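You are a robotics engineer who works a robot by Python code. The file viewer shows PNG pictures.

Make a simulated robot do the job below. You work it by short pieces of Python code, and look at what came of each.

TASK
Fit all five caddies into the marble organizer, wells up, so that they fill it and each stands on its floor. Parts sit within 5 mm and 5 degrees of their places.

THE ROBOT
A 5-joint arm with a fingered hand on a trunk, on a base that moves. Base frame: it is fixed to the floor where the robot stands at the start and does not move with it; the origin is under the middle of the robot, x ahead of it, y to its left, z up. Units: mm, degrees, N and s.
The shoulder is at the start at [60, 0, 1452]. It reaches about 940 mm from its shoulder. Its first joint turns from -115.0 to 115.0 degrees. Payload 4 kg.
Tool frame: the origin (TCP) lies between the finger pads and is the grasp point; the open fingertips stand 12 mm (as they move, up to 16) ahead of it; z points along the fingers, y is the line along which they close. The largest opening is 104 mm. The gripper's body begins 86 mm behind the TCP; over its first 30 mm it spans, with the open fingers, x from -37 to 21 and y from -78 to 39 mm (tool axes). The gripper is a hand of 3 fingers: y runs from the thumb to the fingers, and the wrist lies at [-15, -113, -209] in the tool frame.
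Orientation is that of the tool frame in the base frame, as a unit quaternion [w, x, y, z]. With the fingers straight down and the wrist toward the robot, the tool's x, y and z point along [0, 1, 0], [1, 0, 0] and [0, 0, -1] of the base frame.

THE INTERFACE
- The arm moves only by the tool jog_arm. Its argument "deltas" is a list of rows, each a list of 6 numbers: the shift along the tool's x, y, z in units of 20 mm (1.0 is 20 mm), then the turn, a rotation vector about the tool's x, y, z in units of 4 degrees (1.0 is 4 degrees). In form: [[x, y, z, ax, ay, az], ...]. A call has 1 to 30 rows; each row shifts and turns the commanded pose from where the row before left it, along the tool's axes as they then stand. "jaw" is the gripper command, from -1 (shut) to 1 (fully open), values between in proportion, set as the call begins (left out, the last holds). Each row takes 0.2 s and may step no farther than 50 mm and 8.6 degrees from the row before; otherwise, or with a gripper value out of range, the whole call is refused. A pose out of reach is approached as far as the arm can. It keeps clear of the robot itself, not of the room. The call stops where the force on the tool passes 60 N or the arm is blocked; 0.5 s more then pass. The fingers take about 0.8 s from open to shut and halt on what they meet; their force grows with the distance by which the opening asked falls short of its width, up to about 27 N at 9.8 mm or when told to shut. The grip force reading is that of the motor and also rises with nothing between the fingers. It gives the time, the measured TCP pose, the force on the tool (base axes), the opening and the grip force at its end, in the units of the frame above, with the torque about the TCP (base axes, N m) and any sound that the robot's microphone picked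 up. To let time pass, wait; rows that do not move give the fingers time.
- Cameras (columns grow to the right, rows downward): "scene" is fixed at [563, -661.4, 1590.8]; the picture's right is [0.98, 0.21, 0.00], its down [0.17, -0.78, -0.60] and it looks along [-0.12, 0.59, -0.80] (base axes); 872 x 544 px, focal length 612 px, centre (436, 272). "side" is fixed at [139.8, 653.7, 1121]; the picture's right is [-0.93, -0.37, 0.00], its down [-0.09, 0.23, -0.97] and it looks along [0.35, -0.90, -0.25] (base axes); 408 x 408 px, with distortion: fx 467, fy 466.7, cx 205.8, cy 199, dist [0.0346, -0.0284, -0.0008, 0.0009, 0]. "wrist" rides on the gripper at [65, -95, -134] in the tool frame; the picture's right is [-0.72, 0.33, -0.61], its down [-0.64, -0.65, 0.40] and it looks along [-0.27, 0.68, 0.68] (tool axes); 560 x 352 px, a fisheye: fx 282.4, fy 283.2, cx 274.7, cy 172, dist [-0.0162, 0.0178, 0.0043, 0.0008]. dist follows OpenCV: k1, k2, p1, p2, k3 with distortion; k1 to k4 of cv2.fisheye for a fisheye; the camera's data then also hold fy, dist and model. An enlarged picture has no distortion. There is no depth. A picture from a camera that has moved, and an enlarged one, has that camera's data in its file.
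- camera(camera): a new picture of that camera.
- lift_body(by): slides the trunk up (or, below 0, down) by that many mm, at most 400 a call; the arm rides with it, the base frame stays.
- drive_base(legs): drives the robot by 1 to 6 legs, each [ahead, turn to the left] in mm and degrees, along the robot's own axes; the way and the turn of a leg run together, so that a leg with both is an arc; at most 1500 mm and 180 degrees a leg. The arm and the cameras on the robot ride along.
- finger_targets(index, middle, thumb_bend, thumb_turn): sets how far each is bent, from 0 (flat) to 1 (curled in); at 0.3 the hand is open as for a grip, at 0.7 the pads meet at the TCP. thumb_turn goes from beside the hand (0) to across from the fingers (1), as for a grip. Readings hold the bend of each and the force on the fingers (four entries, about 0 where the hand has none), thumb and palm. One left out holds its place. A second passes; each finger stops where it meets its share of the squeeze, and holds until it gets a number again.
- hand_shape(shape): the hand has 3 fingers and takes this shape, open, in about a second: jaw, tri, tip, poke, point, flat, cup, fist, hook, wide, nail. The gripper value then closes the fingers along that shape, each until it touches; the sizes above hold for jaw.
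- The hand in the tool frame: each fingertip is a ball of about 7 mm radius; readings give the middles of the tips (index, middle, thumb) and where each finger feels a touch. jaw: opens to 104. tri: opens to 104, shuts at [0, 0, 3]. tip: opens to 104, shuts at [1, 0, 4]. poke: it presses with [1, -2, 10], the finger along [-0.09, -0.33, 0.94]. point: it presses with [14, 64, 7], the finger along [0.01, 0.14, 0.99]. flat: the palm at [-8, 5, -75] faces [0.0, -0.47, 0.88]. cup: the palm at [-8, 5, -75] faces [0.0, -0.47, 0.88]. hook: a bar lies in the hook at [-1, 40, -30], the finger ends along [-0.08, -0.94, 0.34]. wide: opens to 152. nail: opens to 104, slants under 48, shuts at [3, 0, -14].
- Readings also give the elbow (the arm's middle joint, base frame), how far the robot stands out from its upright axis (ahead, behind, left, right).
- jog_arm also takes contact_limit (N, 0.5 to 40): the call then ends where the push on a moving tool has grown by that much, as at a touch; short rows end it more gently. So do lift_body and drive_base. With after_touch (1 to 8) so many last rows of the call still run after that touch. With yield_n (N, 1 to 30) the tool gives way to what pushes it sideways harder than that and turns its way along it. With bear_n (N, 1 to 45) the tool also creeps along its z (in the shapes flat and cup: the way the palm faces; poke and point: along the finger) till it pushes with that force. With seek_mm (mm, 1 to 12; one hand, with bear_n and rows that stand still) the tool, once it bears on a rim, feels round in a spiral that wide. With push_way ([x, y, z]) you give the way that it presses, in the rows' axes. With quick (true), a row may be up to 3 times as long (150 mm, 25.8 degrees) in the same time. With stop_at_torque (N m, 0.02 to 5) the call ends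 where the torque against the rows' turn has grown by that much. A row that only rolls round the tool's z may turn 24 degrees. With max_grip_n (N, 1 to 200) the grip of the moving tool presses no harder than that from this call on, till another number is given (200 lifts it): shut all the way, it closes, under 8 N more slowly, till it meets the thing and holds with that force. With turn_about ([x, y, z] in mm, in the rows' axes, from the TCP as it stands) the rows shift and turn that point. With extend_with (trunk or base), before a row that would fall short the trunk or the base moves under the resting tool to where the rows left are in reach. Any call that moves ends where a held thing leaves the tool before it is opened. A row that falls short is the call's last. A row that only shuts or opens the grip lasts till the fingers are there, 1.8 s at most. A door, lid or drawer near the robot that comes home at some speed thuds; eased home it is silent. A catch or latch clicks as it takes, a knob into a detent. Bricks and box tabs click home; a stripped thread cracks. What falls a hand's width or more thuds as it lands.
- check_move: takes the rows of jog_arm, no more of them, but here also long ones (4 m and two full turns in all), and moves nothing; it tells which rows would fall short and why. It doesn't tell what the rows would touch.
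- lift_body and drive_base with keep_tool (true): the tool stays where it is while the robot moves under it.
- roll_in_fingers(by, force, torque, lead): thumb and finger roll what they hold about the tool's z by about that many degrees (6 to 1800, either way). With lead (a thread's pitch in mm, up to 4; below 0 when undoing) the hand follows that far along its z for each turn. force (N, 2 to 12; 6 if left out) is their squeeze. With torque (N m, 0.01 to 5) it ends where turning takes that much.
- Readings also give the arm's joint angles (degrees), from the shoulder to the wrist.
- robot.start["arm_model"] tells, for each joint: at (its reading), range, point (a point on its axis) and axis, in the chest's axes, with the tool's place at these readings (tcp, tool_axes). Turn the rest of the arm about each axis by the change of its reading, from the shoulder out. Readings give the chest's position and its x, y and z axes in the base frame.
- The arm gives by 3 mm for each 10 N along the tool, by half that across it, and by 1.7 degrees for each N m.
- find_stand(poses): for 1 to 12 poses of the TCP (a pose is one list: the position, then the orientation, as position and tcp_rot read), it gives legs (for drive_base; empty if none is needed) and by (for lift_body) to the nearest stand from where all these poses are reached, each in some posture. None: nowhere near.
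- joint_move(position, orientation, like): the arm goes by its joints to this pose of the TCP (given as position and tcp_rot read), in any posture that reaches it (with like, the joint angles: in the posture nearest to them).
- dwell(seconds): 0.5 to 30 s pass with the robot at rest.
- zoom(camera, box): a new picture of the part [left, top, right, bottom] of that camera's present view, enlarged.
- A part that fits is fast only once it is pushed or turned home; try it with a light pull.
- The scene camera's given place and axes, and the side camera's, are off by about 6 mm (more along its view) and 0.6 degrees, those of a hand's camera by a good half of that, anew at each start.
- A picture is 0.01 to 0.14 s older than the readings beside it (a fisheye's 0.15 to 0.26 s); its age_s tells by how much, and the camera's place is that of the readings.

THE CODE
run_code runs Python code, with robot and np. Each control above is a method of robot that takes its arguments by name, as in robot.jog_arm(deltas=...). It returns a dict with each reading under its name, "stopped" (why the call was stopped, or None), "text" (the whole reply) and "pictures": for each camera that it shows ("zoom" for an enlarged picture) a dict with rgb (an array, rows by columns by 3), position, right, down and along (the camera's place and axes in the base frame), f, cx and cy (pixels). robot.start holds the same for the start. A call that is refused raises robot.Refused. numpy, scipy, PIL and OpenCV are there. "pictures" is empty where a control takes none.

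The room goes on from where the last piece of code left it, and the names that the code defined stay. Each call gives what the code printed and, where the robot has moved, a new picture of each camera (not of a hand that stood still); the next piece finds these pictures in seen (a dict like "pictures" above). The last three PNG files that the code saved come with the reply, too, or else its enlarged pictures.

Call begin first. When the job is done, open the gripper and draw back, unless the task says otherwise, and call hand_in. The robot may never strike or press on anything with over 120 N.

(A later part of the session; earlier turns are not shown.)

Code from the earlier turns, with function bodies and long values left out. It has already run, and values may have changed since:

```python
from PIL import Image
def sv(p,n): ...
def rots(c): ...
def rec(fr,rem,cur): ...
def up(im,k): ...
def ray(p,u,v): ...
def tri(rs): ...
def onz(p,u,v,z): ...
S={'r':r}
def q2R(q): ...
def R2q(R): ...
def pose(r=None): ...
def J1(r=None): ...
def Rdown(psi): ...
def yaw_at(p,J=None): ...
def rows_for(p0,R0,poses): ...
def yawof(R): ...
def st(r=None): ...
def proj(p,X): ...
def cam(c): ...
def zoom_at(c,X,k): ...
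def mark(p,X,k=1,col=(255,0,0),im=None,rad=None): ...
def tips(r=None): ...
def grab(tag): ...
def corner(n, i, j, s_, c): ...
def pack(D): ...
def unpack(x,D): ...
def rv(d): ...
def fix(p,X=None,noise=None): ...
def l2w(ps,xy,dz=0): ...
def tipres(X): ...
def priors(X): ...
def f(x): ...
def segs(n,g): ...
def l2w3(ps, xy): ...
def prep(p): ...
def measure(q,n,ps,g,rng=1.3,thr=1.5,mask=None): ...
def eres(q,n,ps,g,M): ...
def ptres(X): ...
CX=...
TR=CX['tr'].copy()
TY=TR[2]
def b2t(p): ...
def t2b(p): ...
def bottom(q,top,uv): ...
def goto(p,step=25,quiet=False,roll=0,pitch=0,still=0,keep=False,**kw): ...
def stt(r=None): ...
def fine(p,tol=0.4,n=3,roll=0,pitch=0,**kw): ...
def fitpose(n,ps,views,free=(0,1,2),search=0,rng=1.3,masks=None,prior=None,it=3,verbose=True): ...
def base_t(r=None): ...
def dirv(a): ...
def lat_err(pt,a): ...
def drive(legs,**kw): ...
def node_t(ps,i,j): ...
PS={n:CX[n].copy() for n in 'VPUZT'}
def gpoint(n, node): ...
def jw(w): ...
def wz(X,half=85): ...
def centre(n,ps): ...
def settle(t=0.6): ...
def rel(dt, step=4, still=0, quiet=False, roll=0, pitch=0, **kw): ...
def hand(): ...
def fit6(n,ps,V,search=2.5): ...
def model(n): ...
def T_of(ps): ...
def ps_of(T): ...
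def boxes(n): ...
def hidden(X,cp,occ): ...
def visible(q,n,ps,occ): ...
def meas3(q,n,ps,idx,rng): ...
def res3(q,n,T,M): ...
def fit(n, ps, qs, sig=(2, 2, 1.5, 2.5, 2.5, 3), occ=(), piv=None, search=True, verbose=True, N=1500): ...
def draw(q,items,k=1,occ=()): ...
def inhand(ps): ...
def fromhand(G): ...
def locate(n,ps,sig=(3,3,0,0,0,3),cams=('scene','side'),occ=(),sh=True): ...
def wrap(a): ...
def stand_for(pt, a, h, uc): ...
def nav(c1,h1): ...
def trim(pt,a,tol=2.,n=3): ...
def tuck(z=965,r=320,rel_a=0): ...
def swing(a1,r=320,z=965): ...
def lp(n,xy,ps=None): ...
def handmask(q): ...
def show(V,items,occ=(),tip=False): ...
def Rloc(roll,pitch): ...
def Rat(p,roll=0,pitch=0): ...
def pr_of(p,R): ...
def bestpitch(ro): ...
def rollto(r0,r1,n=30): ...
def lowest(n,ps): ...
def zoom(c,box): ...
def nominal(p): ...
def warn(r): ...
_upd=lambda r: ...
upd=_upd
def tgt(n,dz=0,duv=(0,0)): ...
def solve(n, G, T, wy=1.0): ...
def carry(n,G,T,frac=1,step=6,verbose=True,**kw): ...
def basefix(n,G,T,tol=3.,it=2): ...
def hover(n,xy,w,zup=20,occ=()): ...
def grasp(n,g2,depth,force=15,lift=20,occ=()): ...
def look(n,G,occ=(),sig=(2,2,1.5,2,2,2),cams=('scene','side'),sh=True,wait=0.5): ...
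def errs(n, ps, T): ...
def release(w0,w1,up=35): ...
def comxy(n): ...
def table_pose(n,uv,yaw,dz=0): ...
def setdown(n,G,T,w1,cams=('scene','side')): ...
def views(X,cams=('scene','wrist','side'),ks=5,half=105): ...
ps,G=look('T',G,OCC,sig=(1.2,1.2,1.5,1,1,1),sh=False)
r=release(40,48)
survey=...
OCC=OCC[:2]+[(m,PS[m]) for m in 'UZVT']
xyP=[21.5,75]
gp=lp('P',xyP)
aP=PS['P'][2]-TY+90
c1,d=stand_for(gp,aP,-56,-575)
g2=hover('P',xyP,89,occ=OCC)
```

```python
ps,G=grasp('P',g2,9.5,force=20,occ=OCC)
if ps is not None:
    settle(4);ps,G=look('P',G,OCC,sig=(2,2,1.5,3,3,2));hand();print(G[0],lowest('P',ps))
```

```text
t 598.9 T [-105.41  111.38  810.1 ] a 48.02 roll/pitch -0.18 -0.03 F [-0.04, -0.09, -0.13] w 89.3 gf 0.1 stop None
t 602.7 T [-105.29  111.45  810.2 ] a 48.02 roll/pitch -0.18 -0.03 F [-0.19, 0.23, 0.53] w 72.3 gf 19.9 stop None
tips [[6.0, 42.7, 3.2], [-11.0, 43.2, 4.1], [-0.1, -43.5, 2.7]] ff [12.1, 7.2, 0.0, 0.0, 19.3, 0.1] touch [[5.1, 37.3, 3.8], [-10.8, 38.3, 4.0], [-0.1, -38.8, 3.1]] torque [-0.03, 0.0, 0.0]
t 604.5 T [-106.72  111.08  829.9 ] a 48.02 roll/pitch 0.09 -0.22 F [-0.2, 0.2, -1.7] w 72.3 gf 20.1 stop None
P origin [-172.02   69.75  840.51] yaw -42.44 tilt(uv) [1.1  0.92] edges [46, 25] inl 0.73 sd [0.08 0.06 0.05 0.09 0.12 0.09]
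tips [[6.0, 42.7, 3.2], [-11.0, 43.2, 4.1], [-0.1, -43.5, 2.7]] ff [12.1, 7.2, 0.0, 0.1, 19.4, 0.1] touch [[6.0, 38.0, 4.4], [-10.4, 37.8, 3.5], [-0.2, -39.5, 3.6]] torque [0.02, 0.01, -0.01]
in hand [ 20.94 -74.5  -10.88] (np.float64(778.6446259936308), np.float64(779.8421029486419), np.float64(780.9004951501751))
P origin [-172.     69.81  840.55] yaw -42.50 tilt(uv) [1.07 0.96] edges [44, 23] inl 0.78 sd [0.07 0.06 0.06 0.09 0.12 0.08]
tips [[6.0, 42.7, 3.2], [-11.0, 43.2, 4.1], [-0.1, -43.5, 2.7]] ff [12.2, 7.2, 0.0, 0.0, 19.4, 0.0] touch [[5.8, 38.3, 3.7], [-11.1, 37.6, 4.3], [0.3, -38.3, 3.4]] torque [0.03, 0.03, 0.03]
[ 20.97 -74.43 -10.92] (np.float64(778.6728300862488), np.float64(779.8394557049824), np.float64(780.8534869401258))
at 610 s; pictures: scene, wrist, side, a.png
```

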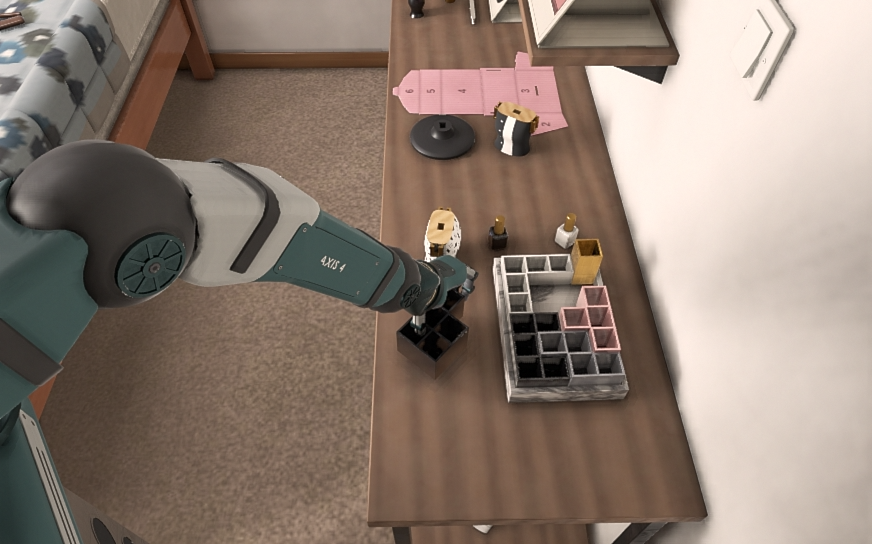

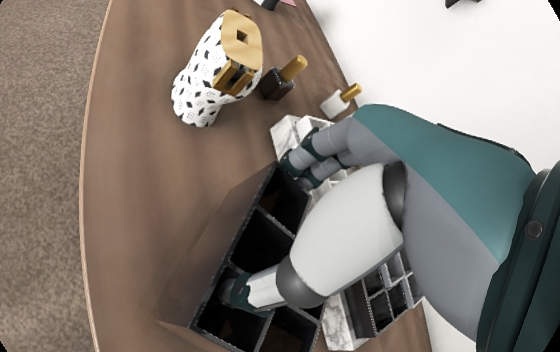

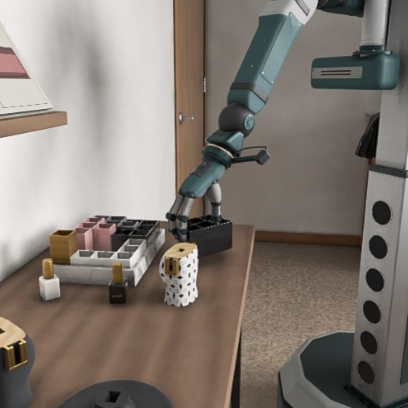

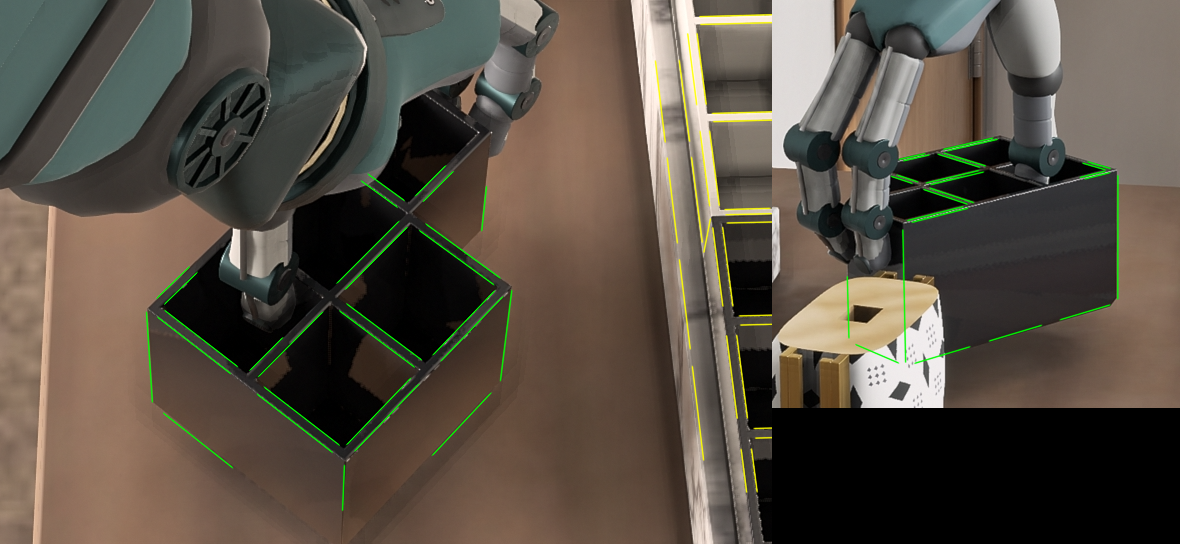

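```python
rel([0,0,65],step=9);rel([0,0,55],step=14);S['rp']=pr_of(*pose())
swing(30,510,950)
DP=(-0.4,-0.8);s_=solve('P',G,tgt('P',0,DP));c1,d=stand_for(s_['pex'],s_['a'],-90,-578);print(c1,d,s_['a'])
nav(c1,-90);hand()
basefix('P',G,tgt('P',0,DP),tol=6)
carry('P',G,tgt('P',125,DP),step=12);carry('P',G,tgt('P',95,(-0.4,-3)),step=8,still=2)
ps,G=look('P',G,OCC,sig=(2.5,2.5,1.5,3,3,2));errs('P',ps,tgt('P',0,DP));hand()
print(solve('P',G,tgt('P',0,DP)))
```

```text
t 611.5 T [-105.05  111.6   894.3 ] a 48.02 roll/pitch -0.14 -0.14 F [0.2, -0.5, -0.8] w 70.8 gf 19.7 stop None
t 612.7 T [-104.86  112.38  951.7 ] a 48.02 roll/pitch 0.09 -0.22 F [-0.2, 0.1, -0.8] w 71.2 gf 20.0 stop None
t 615.0 T [-105.11 -142.05  950.4 ] a 28.36 roll/pitch 0.27 0.20 F [0.0, 0.8, -1.4] w 70.8 gf 19.6 stop None
[-578.    229.29] 690.1049858713837 -1.300150214459622
base [-579.99 -347.82] h -91.19 odo [-576.96 -348.46] -91.04 tcp [ -75.14 -453.49  950.2 ] w 70.2 stop None t 617.1
base [-565.94  227.82] h -91.30 odo [-568.17  232.17] -91.44 tcp [-62.45 118.68 950.3 ] w 70.0 stop None t 620.5
base [-566.79  229.36] h -89.96 odo [-567.25  229.17] -89.74 tcp [-60.56 132.73 950.1 ] w 70.0 stop None t 621.1
tips [[6.0, 42.4, 4.8], [-11.0, 43.2, 4.1], [0.4, -43.0, 3.6]] ff [11.7, 7.8, 0.0, 0.0, 19.3, 0.0] touch [[6.3, 38.5, 4.9], [-10.8, 37.6, 4.0], [0.0, -39.1, 3.4]] torque [0.01, 0.0, -0.01]
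lat -1.0919180450212007 a -1.300150214459622 rp [-2.28 -0.09]
move [172.82  36.07  -2.42] droll -2.22 dpitch -0.25 resid [0.04 0.01 0.03] base lat -1.1
t 624.6 T [112.54 166.17 947.8 ] a 0.32 roll/pitch -1.90 -0.04 F [-0.2, 0.5, -0.9] w 69.9 gf 20.5 stop None
move [ -0.28   0.43 -30.11] droll -0.26 dpitch -0.05 resid [0.07 0.02 0.05] base lat -1.8
t 625.9 T [112.17 167.18 919.4 ] a 0.80 roll/pitch -2.58 -0.07 F [0.29, -0.28, -1.79] w 69.9 gf 20.2 stop None
P origin [ 37.25 187.24 930.36] yaw -89.71 tilt(uv) [0.26 0.16] edges [54, 26] inl 0.84 sd [0.05 0.09 0.08 0.09 0.07 0.07]
   bottom err u -0.5 -0.2  v -1.9 -1.3  z 869.8 870.4
tips [[6.0, 42.4, 4.8], [-11.0, 43.2, 4.1], [0.4, -43.0, 3.6]] ff [11.7, 7.8, 0.1, 0.0, 19.4, 0.0] touch [[6.5, 38.4, 4.1], [-10.6, 38.0, 4.0], [0.0, -38.0, 2.3]] torque [0.02, 0.0, -0.03]
{'p': array([668.06, -59.97, 822.45]), 'roll': np.float64(-2.2365833713959002), 'pitch': np.float64(-0.23729128993912008), 'err': array([0.45, 0.1 , 0.31]), 'a': np.float64(-1.8881805136057803), 'lat': np.float64(-11.534901641494056), 'pex': array([112.38, 168.92, 822.34]), 'rp': array([-3.  , -0.24])}
at 626 s; pictures: scene, wrist, side, a.png
```

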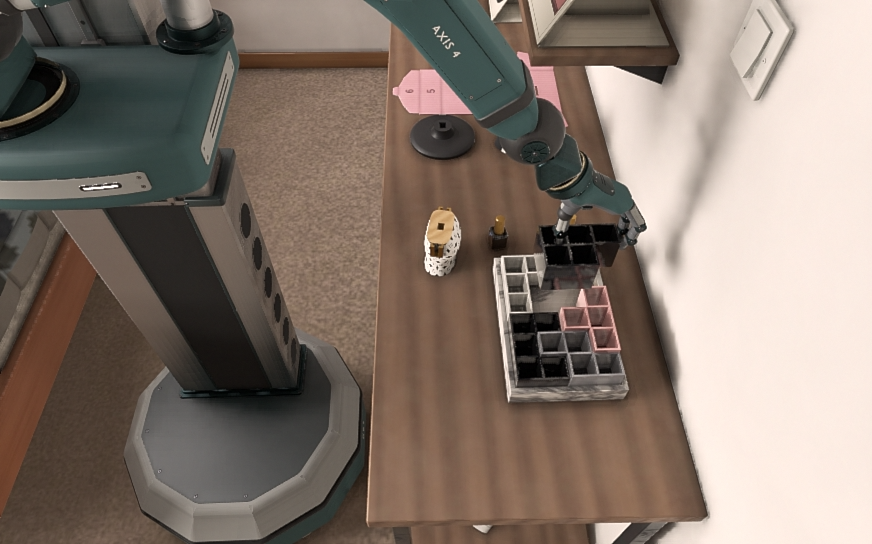

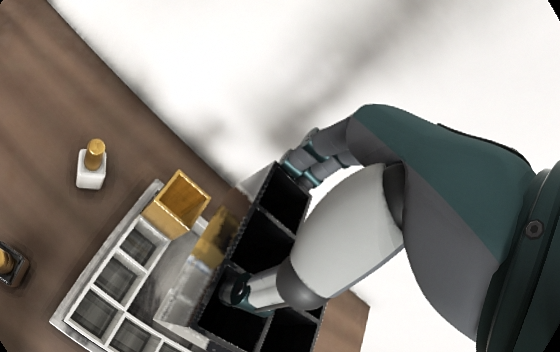

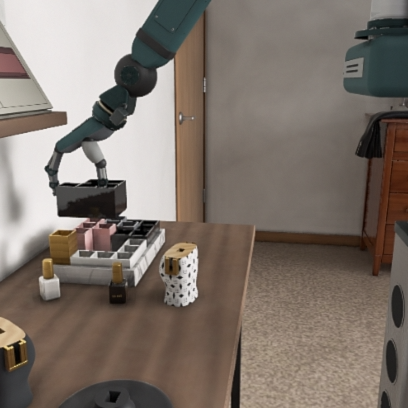

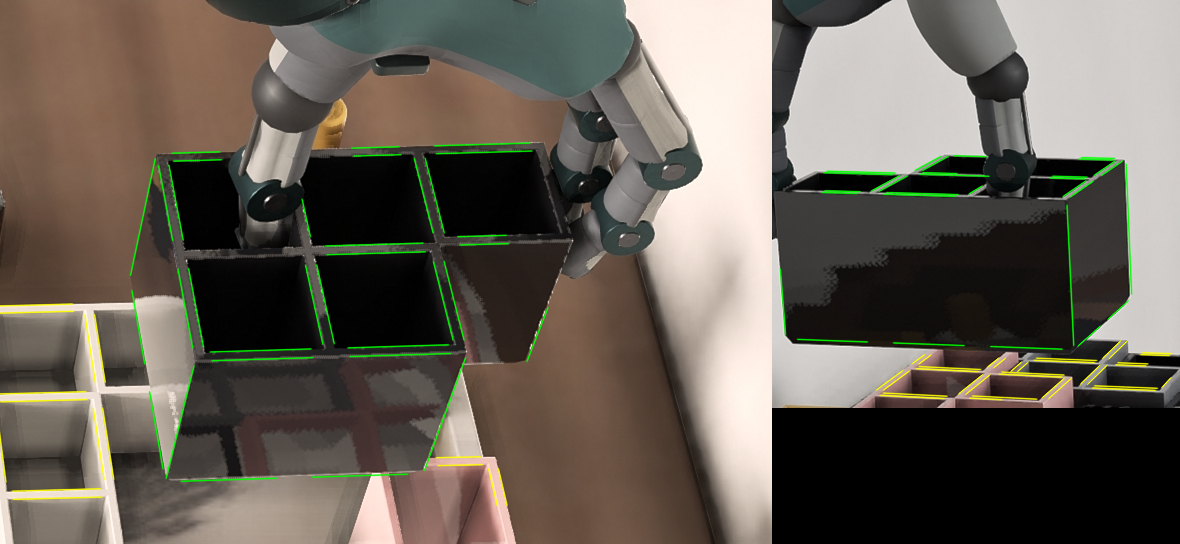

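```python
r=rel([0,-0.7,-36],step=2.5,contact_limit=2.5,still=2)
ps,G=look('P',G,OCC,sig=(1.5,1.5,1.5,1.2,1.2,1.2),sh=False);E=errs('P',ps,tgt('P',0,DP));m=E.mean(0)
if not r['stopped']:
    rel([-m[0]-0.4,-m[1],-2],step=1,contact_limit=2.5,still=2)
    ps,G=look('P',G,OCC,sig=(1.2,1.2,1.2,1,1,1));E=errs('P',ps,tgt('P',0,DP));hand()
```

```text
t 630.1 T [111.86 166.75 882.  ] a 0.80 roll/pitch -2.58 -0.07 F [0.03, -0.3, -1.26] w 69.8 gf 20.0 stop None
P origin [ 36.05 187.08 893.55] yaw -89.72 tilt(uv) [ 1.26 -0.12] edges [54, 22] inl 0.87 sd [0.06 0.1  0.09 0.1  0.08 0.07]
   bottom err u -1.5 -1.1  v -1.0 -0.4  z 831.9 833.8
t 631.7 T [112.61 166.46 880.  ] a 0.80 roll/pitch -2.58 -0.07 F [-0.13, -0.09, -1.16] w 71.3 gf 20.2 stop None
P origin [ 37.16 187.34 891.11] yaw -90.05 tilt(uv) [ 1.11 -0.22] edges [54, 23] inl 0.81 sd [0.06 0.1  0.09 0.11 0.08 0.07]
   bottom err u -0.3 -0.2  v -1.0 -0.9  z 829.7 831.5
tips [[5.5, 43.4, 4.0], [-11.5, 43.0, 3.4], [1.1, -42.9, 2.8]] ff [10.9, 7.9, 0.0, 0.1, 18.8, 0.0] touch [[6.1, 38.8, 4.3], [-12.2, 37.8, 3.2], [1.1, -39.3, 2.8]] torque [0.08, -0.02, 0.02]
at 632 s; pictures: scene, wrist, side, a.png
```

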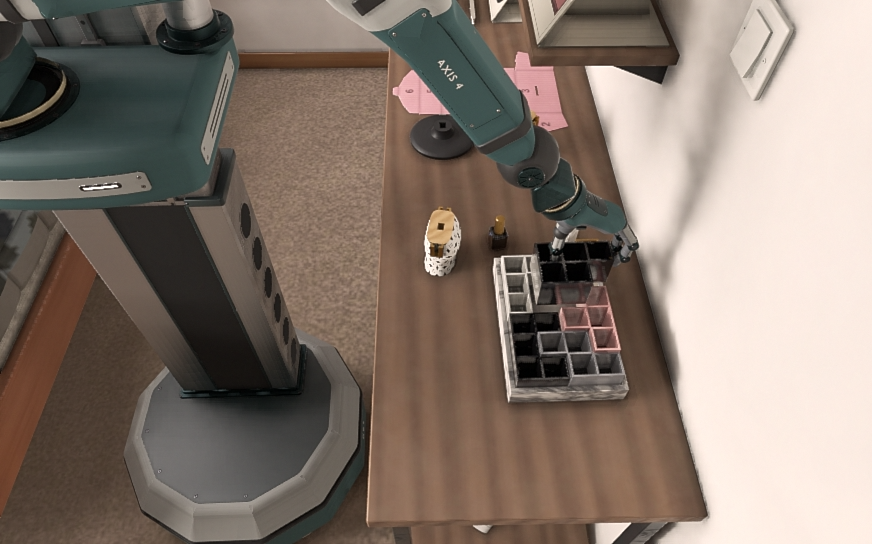

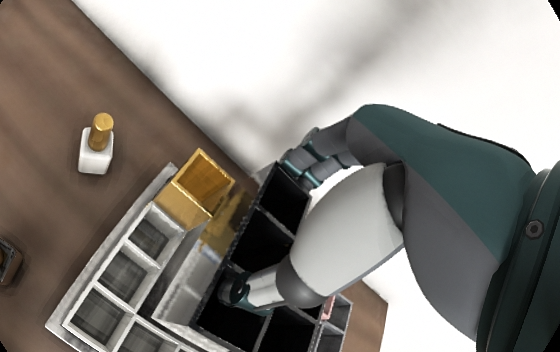

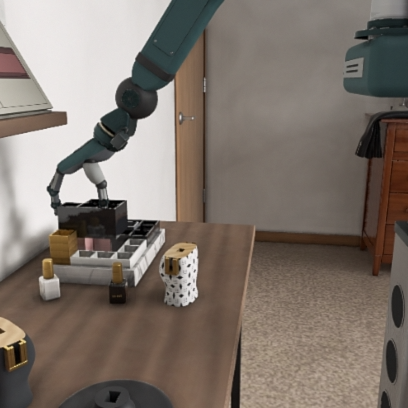

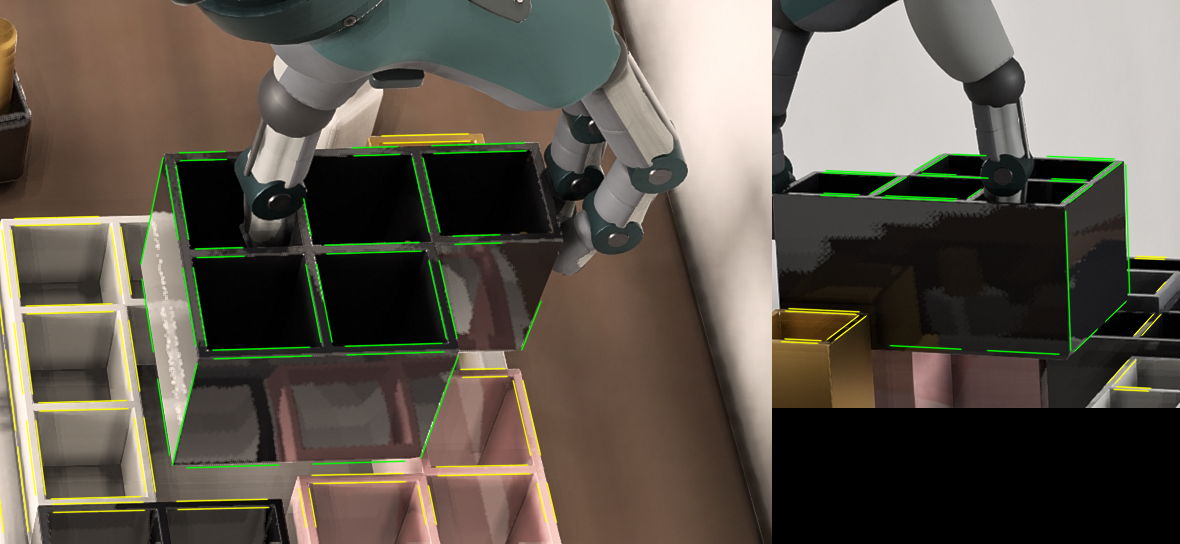

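```python
rel([0.1,1.3,-1],step=1,contact_limit=2.5,still=1)
r=rel([0,0,-17],step=1.3,contact_limit=2.5,still=2)
ps,G=look('P',G,OCC,sig=(1.2,1.2,1.5,1,1,1),sh=False);E=errs('P',ps,tgt('P',0,DP));m=E.mean(0)
if not r['stopped']:
    r=rel([-m[0]*.8,(0.4-m[1])*.8,-16],step=1.3,contact_limit=2.5,still=2)
    ps,G=look('P',G,OCC,sig=(1.2,1.2,1.5,1,1,1));E=errs('P',ps,tgt('P',0,DP));hand()
```

```text
t 633.0 T [114.14 167.63 879.8 ] a 0.80 roll/pitch -2.34 -0.25 F [0.6, 1.3, -1.3] w 72.7 gf 20.1 stop None
t 636.4 T [112.39 168.47 861.5 ] a 0.64 roll/pitch -2.34 -0.25 F [-0.32, 0.2, -1.56] w 72.8 gf 19.5 stop None
P origin [ 37.17 187.82 872.65] yaw -89.64 tilt(uv) [ 1.11 -0.26] edges [52, 24] inl 0.85 sd [0.06 0.11 0.09 0.11 0.08 0.07]
   bottom err u -0.2 0.3  v -0.4 0.3  z 811.2 813.2
t 640.1 T [114.35 168.09 846.9 ] a 0.80 roll/pitch -2.34 -0.25 F [-0.1, -0.43, -1.58] w 70.9 gf 19.9 stop None
P origin [ 37.84 187.68 857.55] yaw -89.34 tilt(uv) [ 1.29 -0.22] edges [42, 18] inl 0.80 sd [0.06 0.11 0.1  0.14 0.09 0.11]
   bottom err u 0.4 1.3  v -0.3 1.0  z 795.9 798.0
tips [[6.7, 41.8, 4.1], [-11.3, 42.2, 3.1], [-1.4, -42.8, 2.9]] ff [12.0, 7.9, 0.0, 0.1, 20.2, 0.0] touch [[6.0, 37.4, 4.3], [-10.4, 38.1, 4.6], [-0.8, -39.6, 3.1]] torque [0.02, -0.02, 0.0]
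at 641 s; pictures: scene, wrist, side, a.png
```

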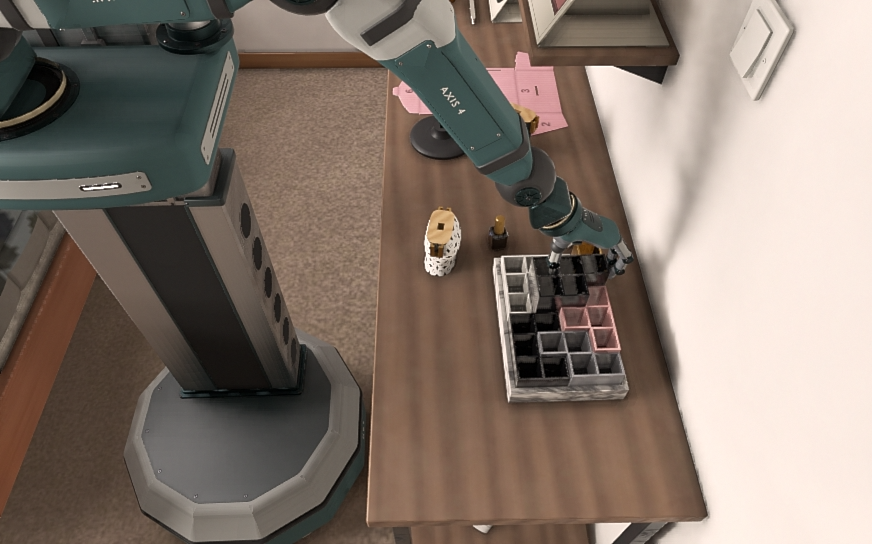

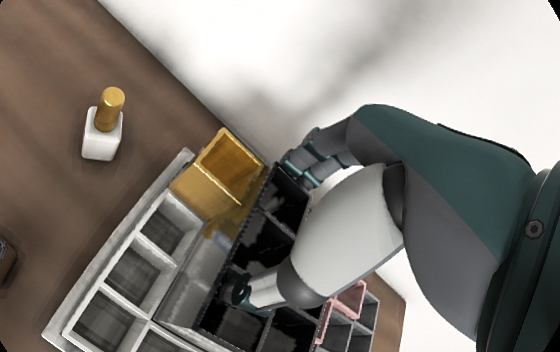

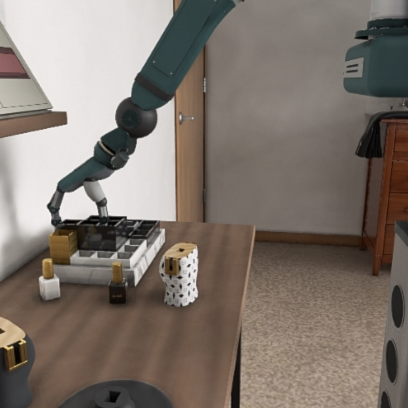

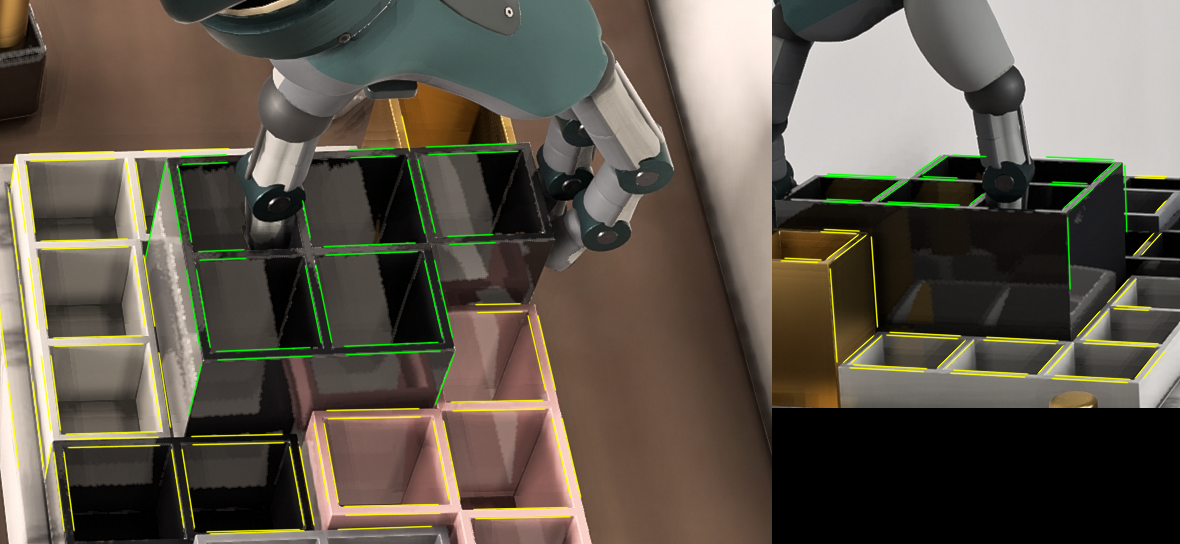

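```python
rel([-1.0,-0.2,-2],step=1,contact_limit=2.5,still=1)
r=rel([0,0,-23.5],step=1.2,contact_limit=3,still=2)
ps,G=look('P',G,OCC,sig=(1.2,1.2,1.5,1,1,1));E=errs('P',ps,tgt('P'));hand();stt()
```

```text
t 641.8 T [112.87 168.35 843.9 ] a 0.80 roll/pitch -2.34 -0.25 F [0.2, 0.4, -1.1] w 72.3 gf 20.2 stop None
t 646.6 T [113.22 167.24 822.7 ] a 0.80 roll/pitch -2.56 0.09 F [-0.21, -0.27, 2.1] w 73.1 gf 20.0 stop stopped in row 22: the force on the tool changed by as much as was asked; the commanded pose now lies on the row's line, as far along as the tool got
P origin [ 36.68 187.03 833.9 ] yaw -89.64 tilt(uv) [2.16 0.12] edges [31, 10] inl 0.85 sd [0.09 0.18 0.18 0.19 0.17 0.11]
   bottom err u -1.5 -1.0  v -0.9 -0.1  z 771.0 773.9
tips [[6.7, 41.8, 4.1], [-11.3, 42.2, 3.1], [1.2, -43.0, 3.6]] ff [11.6, 7.5, 0.1, 0.0, 19.4, 0.1] touch [[5.8, 37.5, 3.6], [-11.5, 37.9, 4.4], [1.3, -39.3, 2.8]] torque [-0.01, 0.07, -0.03]
t 647.1 T [113.31 167.21 822.6 ] a 0.80 roll/pitch -2.56 0.09 F [0.08, 0.12, -0.48] w 71.8 gf 20.2 stop None
at 647 s; pictures: scene, wrist, side, a.png
```

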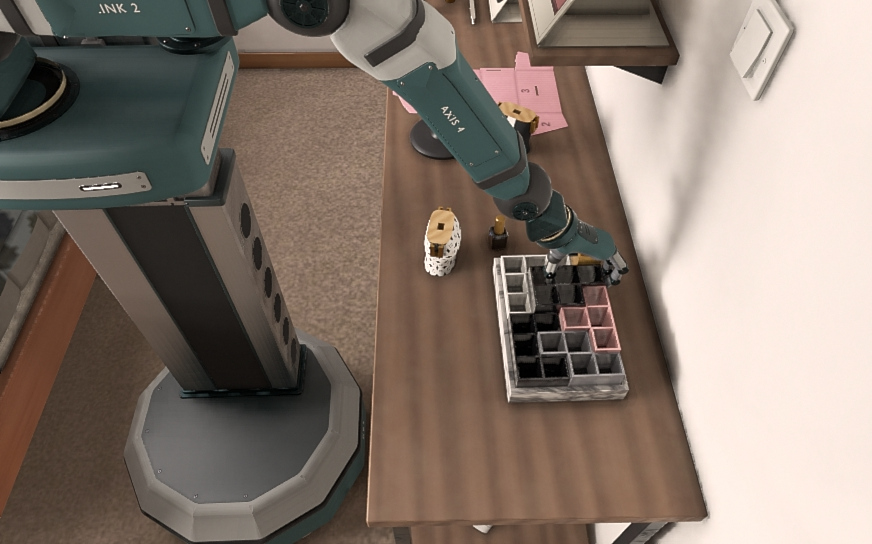

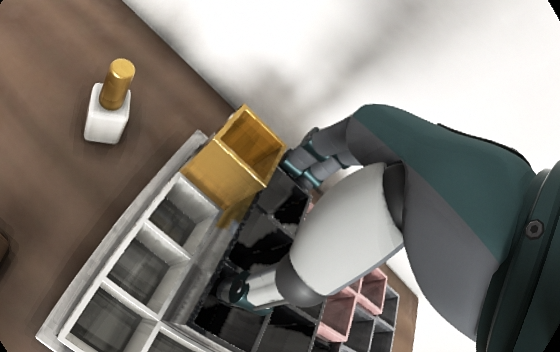

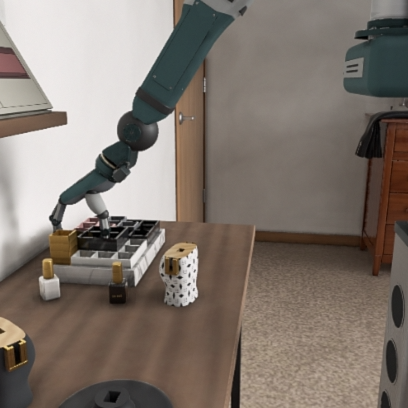

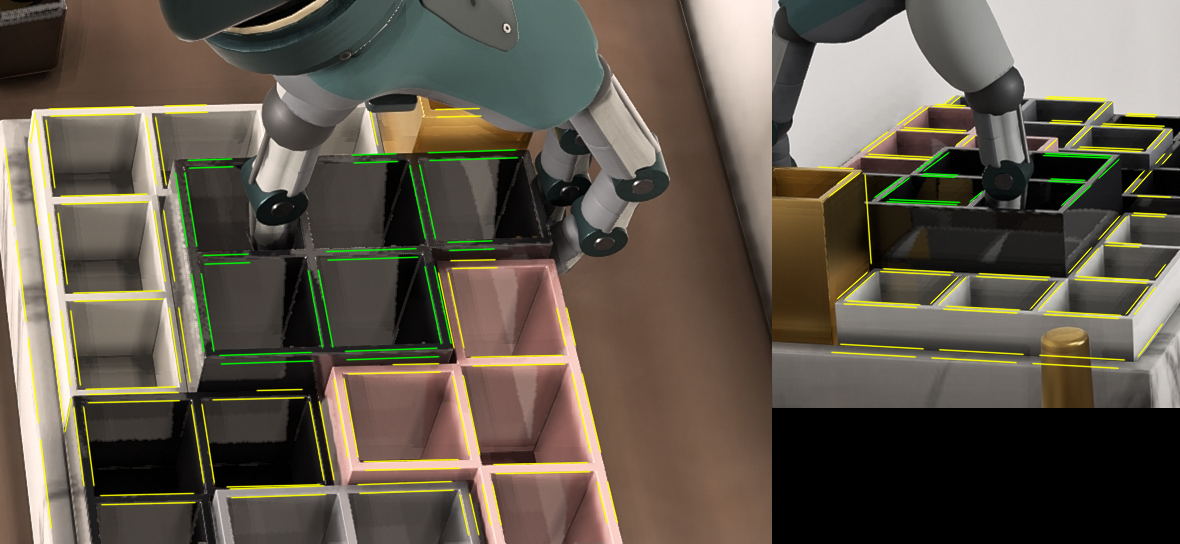

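```python
r=release(79,86,up=40)
if not r['stopped']:
    rel([0,0,50],step=15);rel([-80,0,50],step=20);goto(t2b([-130,200,990]));S['rp']=(0,0);settle(1.5)
    PS['P']=tgt('P');survey('UZVTP')
    al=[(m,PS[m]) for m in 'UZVTP']
    V2=views(t2b([76,114,800]),cams=('scene',),ks=3);V2['side']=dict(fix(zoom_at('side',t2b([76,114,800]),3)),fixed=True)
    tr2=fit('tr',TR,V2,sig=(1.5,1.5,0,0,0,.7),occ=al+[OCC[1]])
    g2_=fit('G',CX['G'],views(centre('G',CX['G']),cams=('scene','side')),sig=(1.5,1.5,0,0,0,1),occ=al+[OCC[0]]);print('gold before',b2t(CX['G'][:2]))
```

```text
t 649.3 T [112.39 167.23 822.5 ] a 0.80 roll/pitch -2.44 0.00 F [0.07, -0.21, 0.06] w 86.1 gf 0.0 stop None
t 652.6 T [113.22 167.24 862.7 ] a 0.80 roll/pitch -2.44 0.00 F [-0.5, -0.9, -0.3] w 86.1 gf 0.0 stop None
t 653.7 T [113.73 166.8  911.6 ] a 0.80 roll/pitch -2.44 -0.00 F [-0.2, 0.2, 0.7] w 86.1 gf 0.0 stop None
t 655.2 T [ 31.43 167.47 963.8 ] a 0.80 roll/pitch -2.61 -0.23 F [0.1, 0.0, 0.2] w 86.1 gf 0.1 stop None
t 657.0 T [-129.88  200.34  990.4 ] a 2.20 roll/pitch 0.15 0.07 F [-0.2, 0.5, -0.3] w 86.1 gf 0.1 stop None
U origin [ 74.52 112.75 814.48] yaw -180.11 tilt(uv) [-0.24  0.56] edges [65, 24] inl 0.91 sd [0.04 0.09 0.12 0.1  0.15 0.06]
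   bottom err u -2.2 -2.0  v -1.5 -1.4  z 772.5 773.7
Z origin [ 36.37  -1.7  821.39] yaw 0.32 tilt(uv) [-0.1   0.09] edges [54, 20] inl 0.96 sd [0.05 0.08 0.1  0.15 0.11 0.09]
   bottom err u -2.2 -1.7  v -1.8 -1.2  z 773.1 773.3
V origin [112.74 115.16 808.15] yaw 90.02 tilt(uv) [-0.03  0.11] edges [47, 56] inl 0.79 sd [0.04 0.04 0.03 0.05 0.07 0.06]
   bottom err u -1.5 -1.4  v 1.0 1.0  z 772.1 772.4
T origin [ 76.26 150.87 826.7 ] yaw -90.52 tilt(uv) [-0.1  -0.07] edges [50, 14] inl 1.00 sd [0.05 0.09 0.11 0.09 0.12 0.07]
   bottom err u -0.8 0.2  v -2.1 -1.4  z 772.7 773.0
P origin [ 37.12 188.14 832.39] yaw -89.90 tilt(uv) [-0.36  0.05] edges [57, 40] inl 0.87 sd [0.05 0.06 0.06 0.09 0.09 0.08]
   bottom err u -1.0 -0.8  v -2.4 -2.2  z 772.3 772.9
tr origin [ -0.12  -0.36 792.48] yaw 0.01 tilt(uv) [0. 0.] edges [16, 9] inl 0.79 sd [0.08 0.16 0.   0.   0.   0.06]
G origin [113.51 190.09 847.56] yaw -0.44 tilt(uv) [0. 0.] edges [17, 16] inl 0.75 sd [0.06 0.09 0.   0.   0.   0.32]
gold before [113.46 189.81]
at 658 s; pictures: scene, wrist, side, a.png
```

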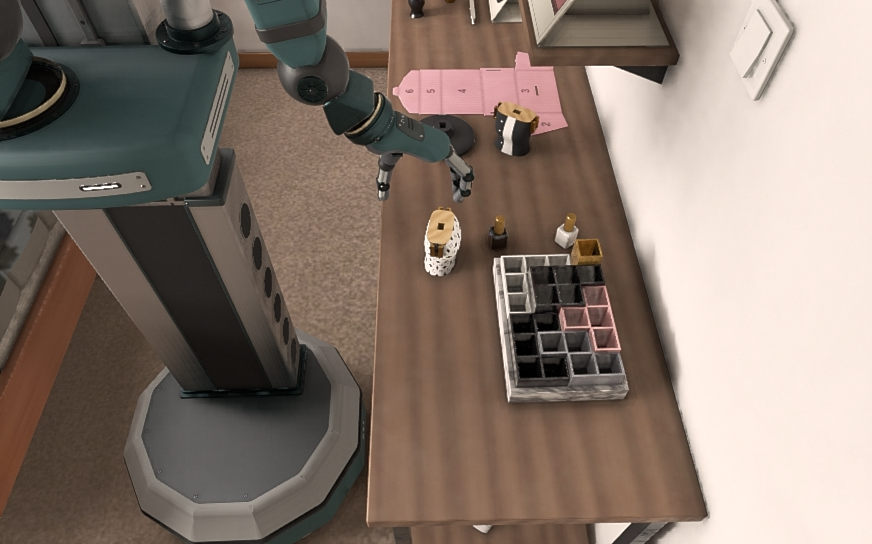

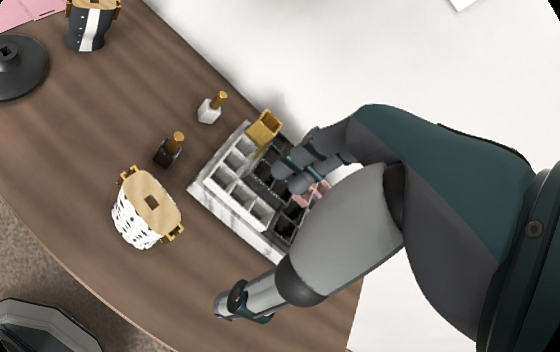

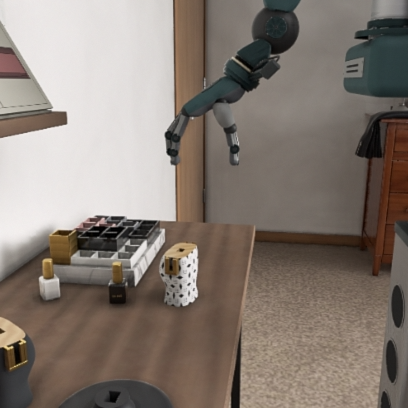

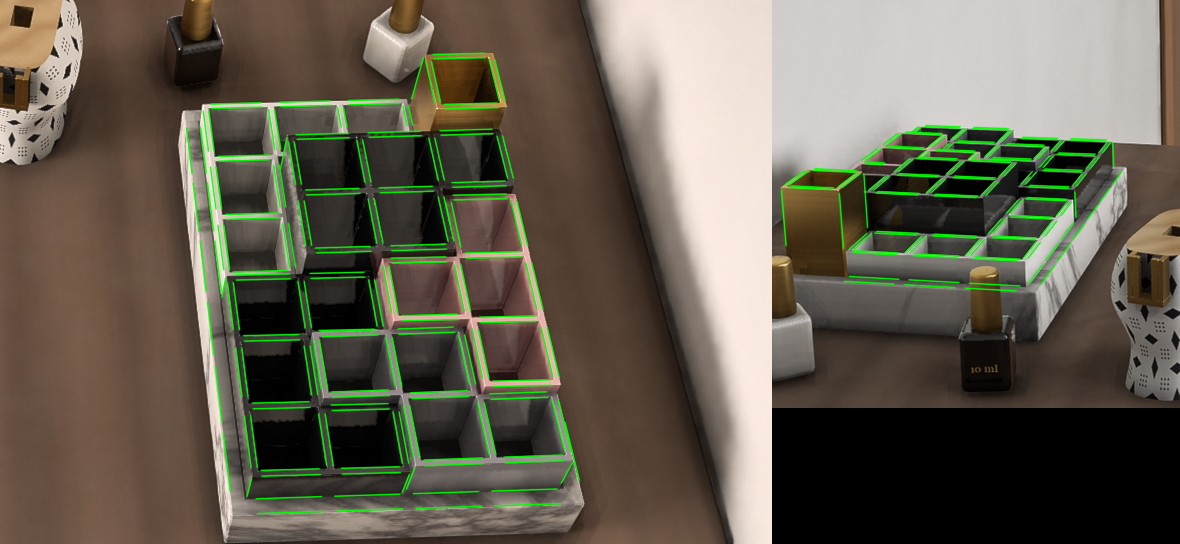

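```python
upd(robot.jog_arm(deltas=[[0]*6]*3,jaw=1,max_grip_n=200))
swing(-35,470,1000);settle(2);stt()
a=cam('scene')['rgb'];b=robot.start['pictures']['scene']['rgb']
z=zoom('scene',[450,215,680,415])
Image.fromarray(np.hstack([up(b[0:544,360:720],2),up(a[0:544,360:720],2)])).save('a.png');Image.fromarray(z['rgb']).save('b.png')
```

```text
t 662.5 T [-177.24 -100.63  999.1 ] a -37.16 roll/pitch 0.37 0.13 F [-0.3, 0.2, -0.1] w 97.0 gf 0.0 stop None
t 664.5 T [-178.85 -103.43  999.6 ] a -37.16 roll/pitch 0.11 0.10 F [-0.12, 0.03, -0.09] w 97.0 gf 0.0 stop None
at 665 s; pictures: scene, wrist, side, a.png, b.png
```

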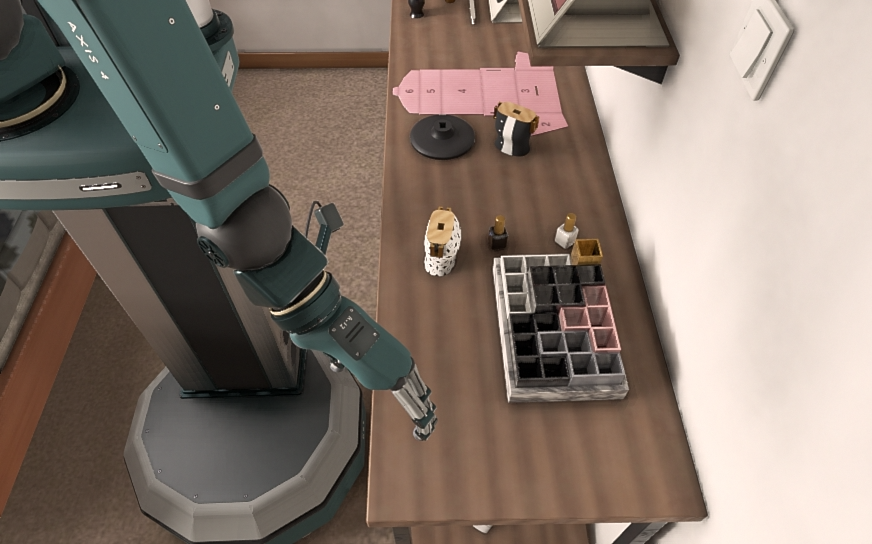

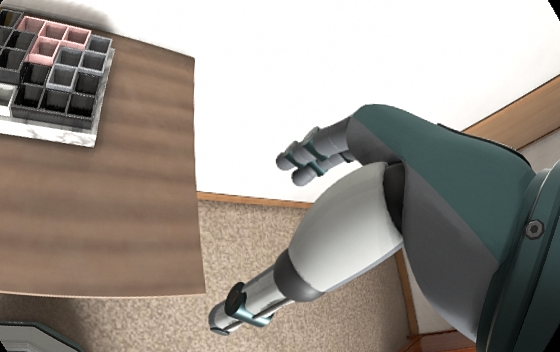

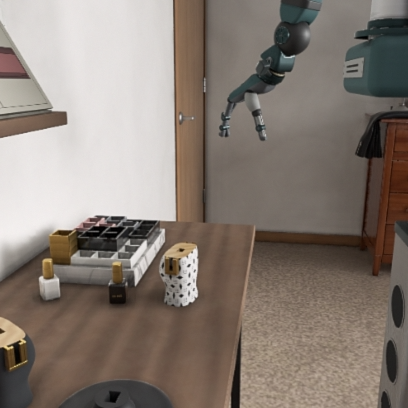

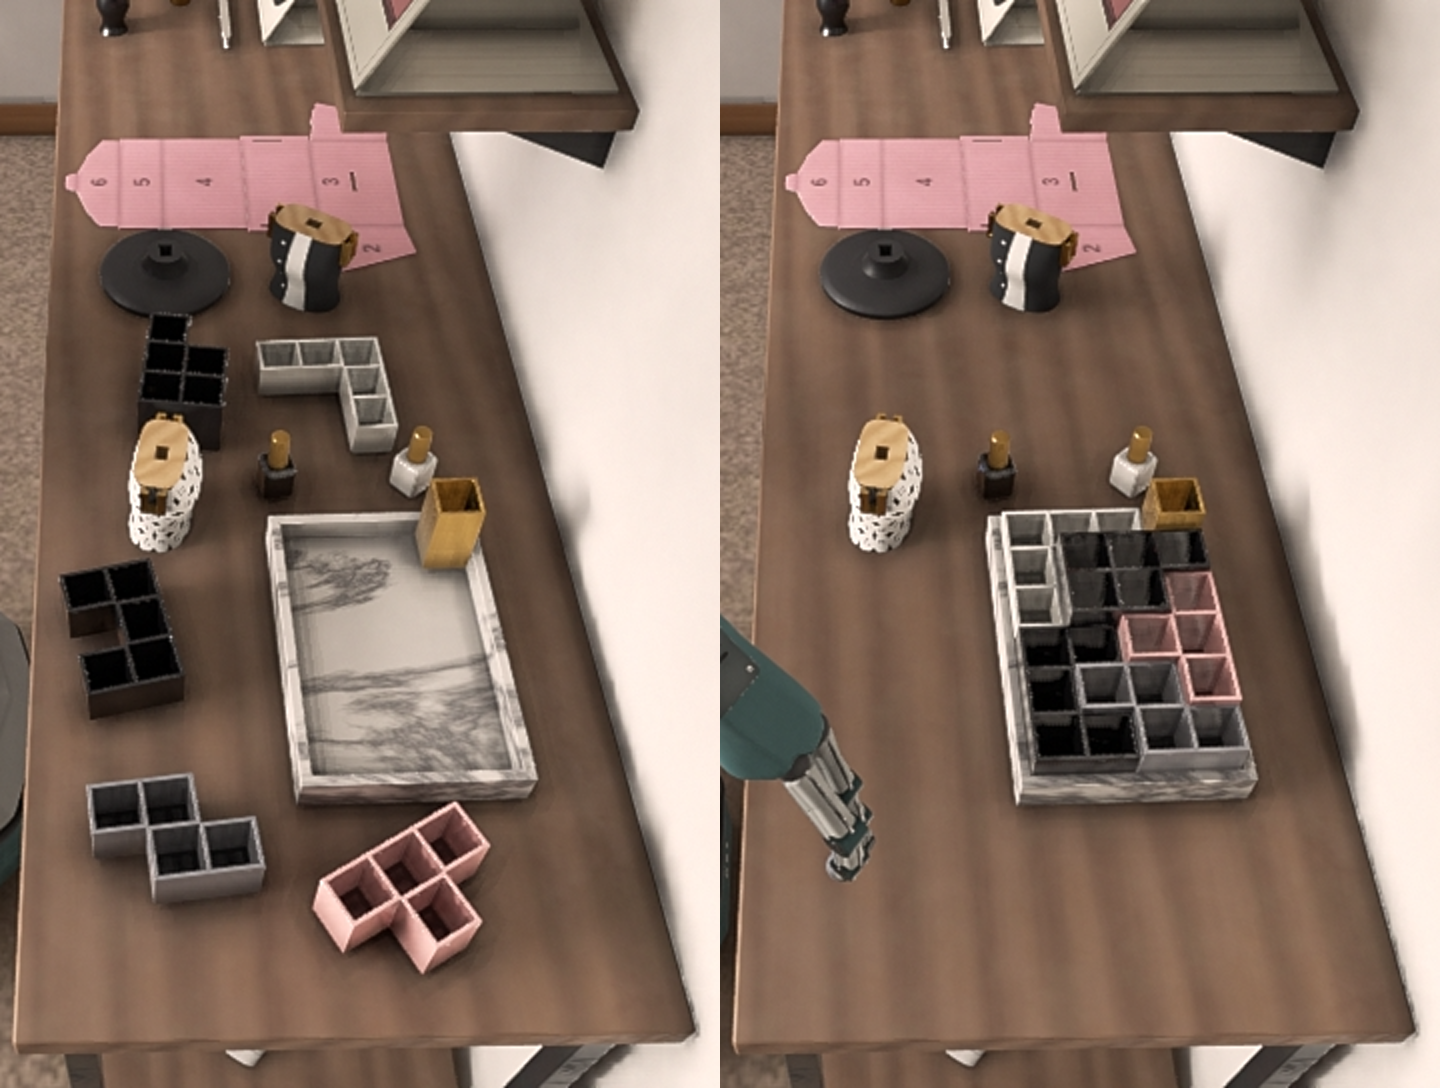

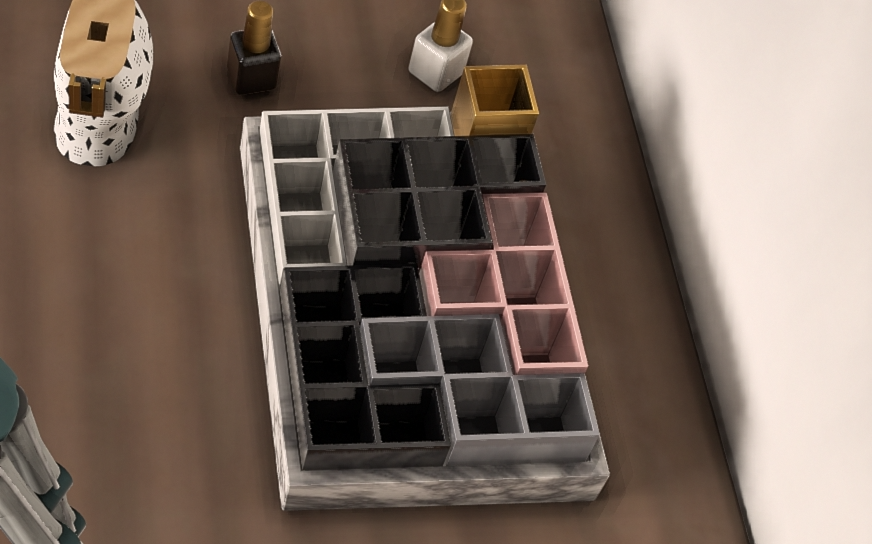

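Request:
hand_in()

```text
Handed in.
```

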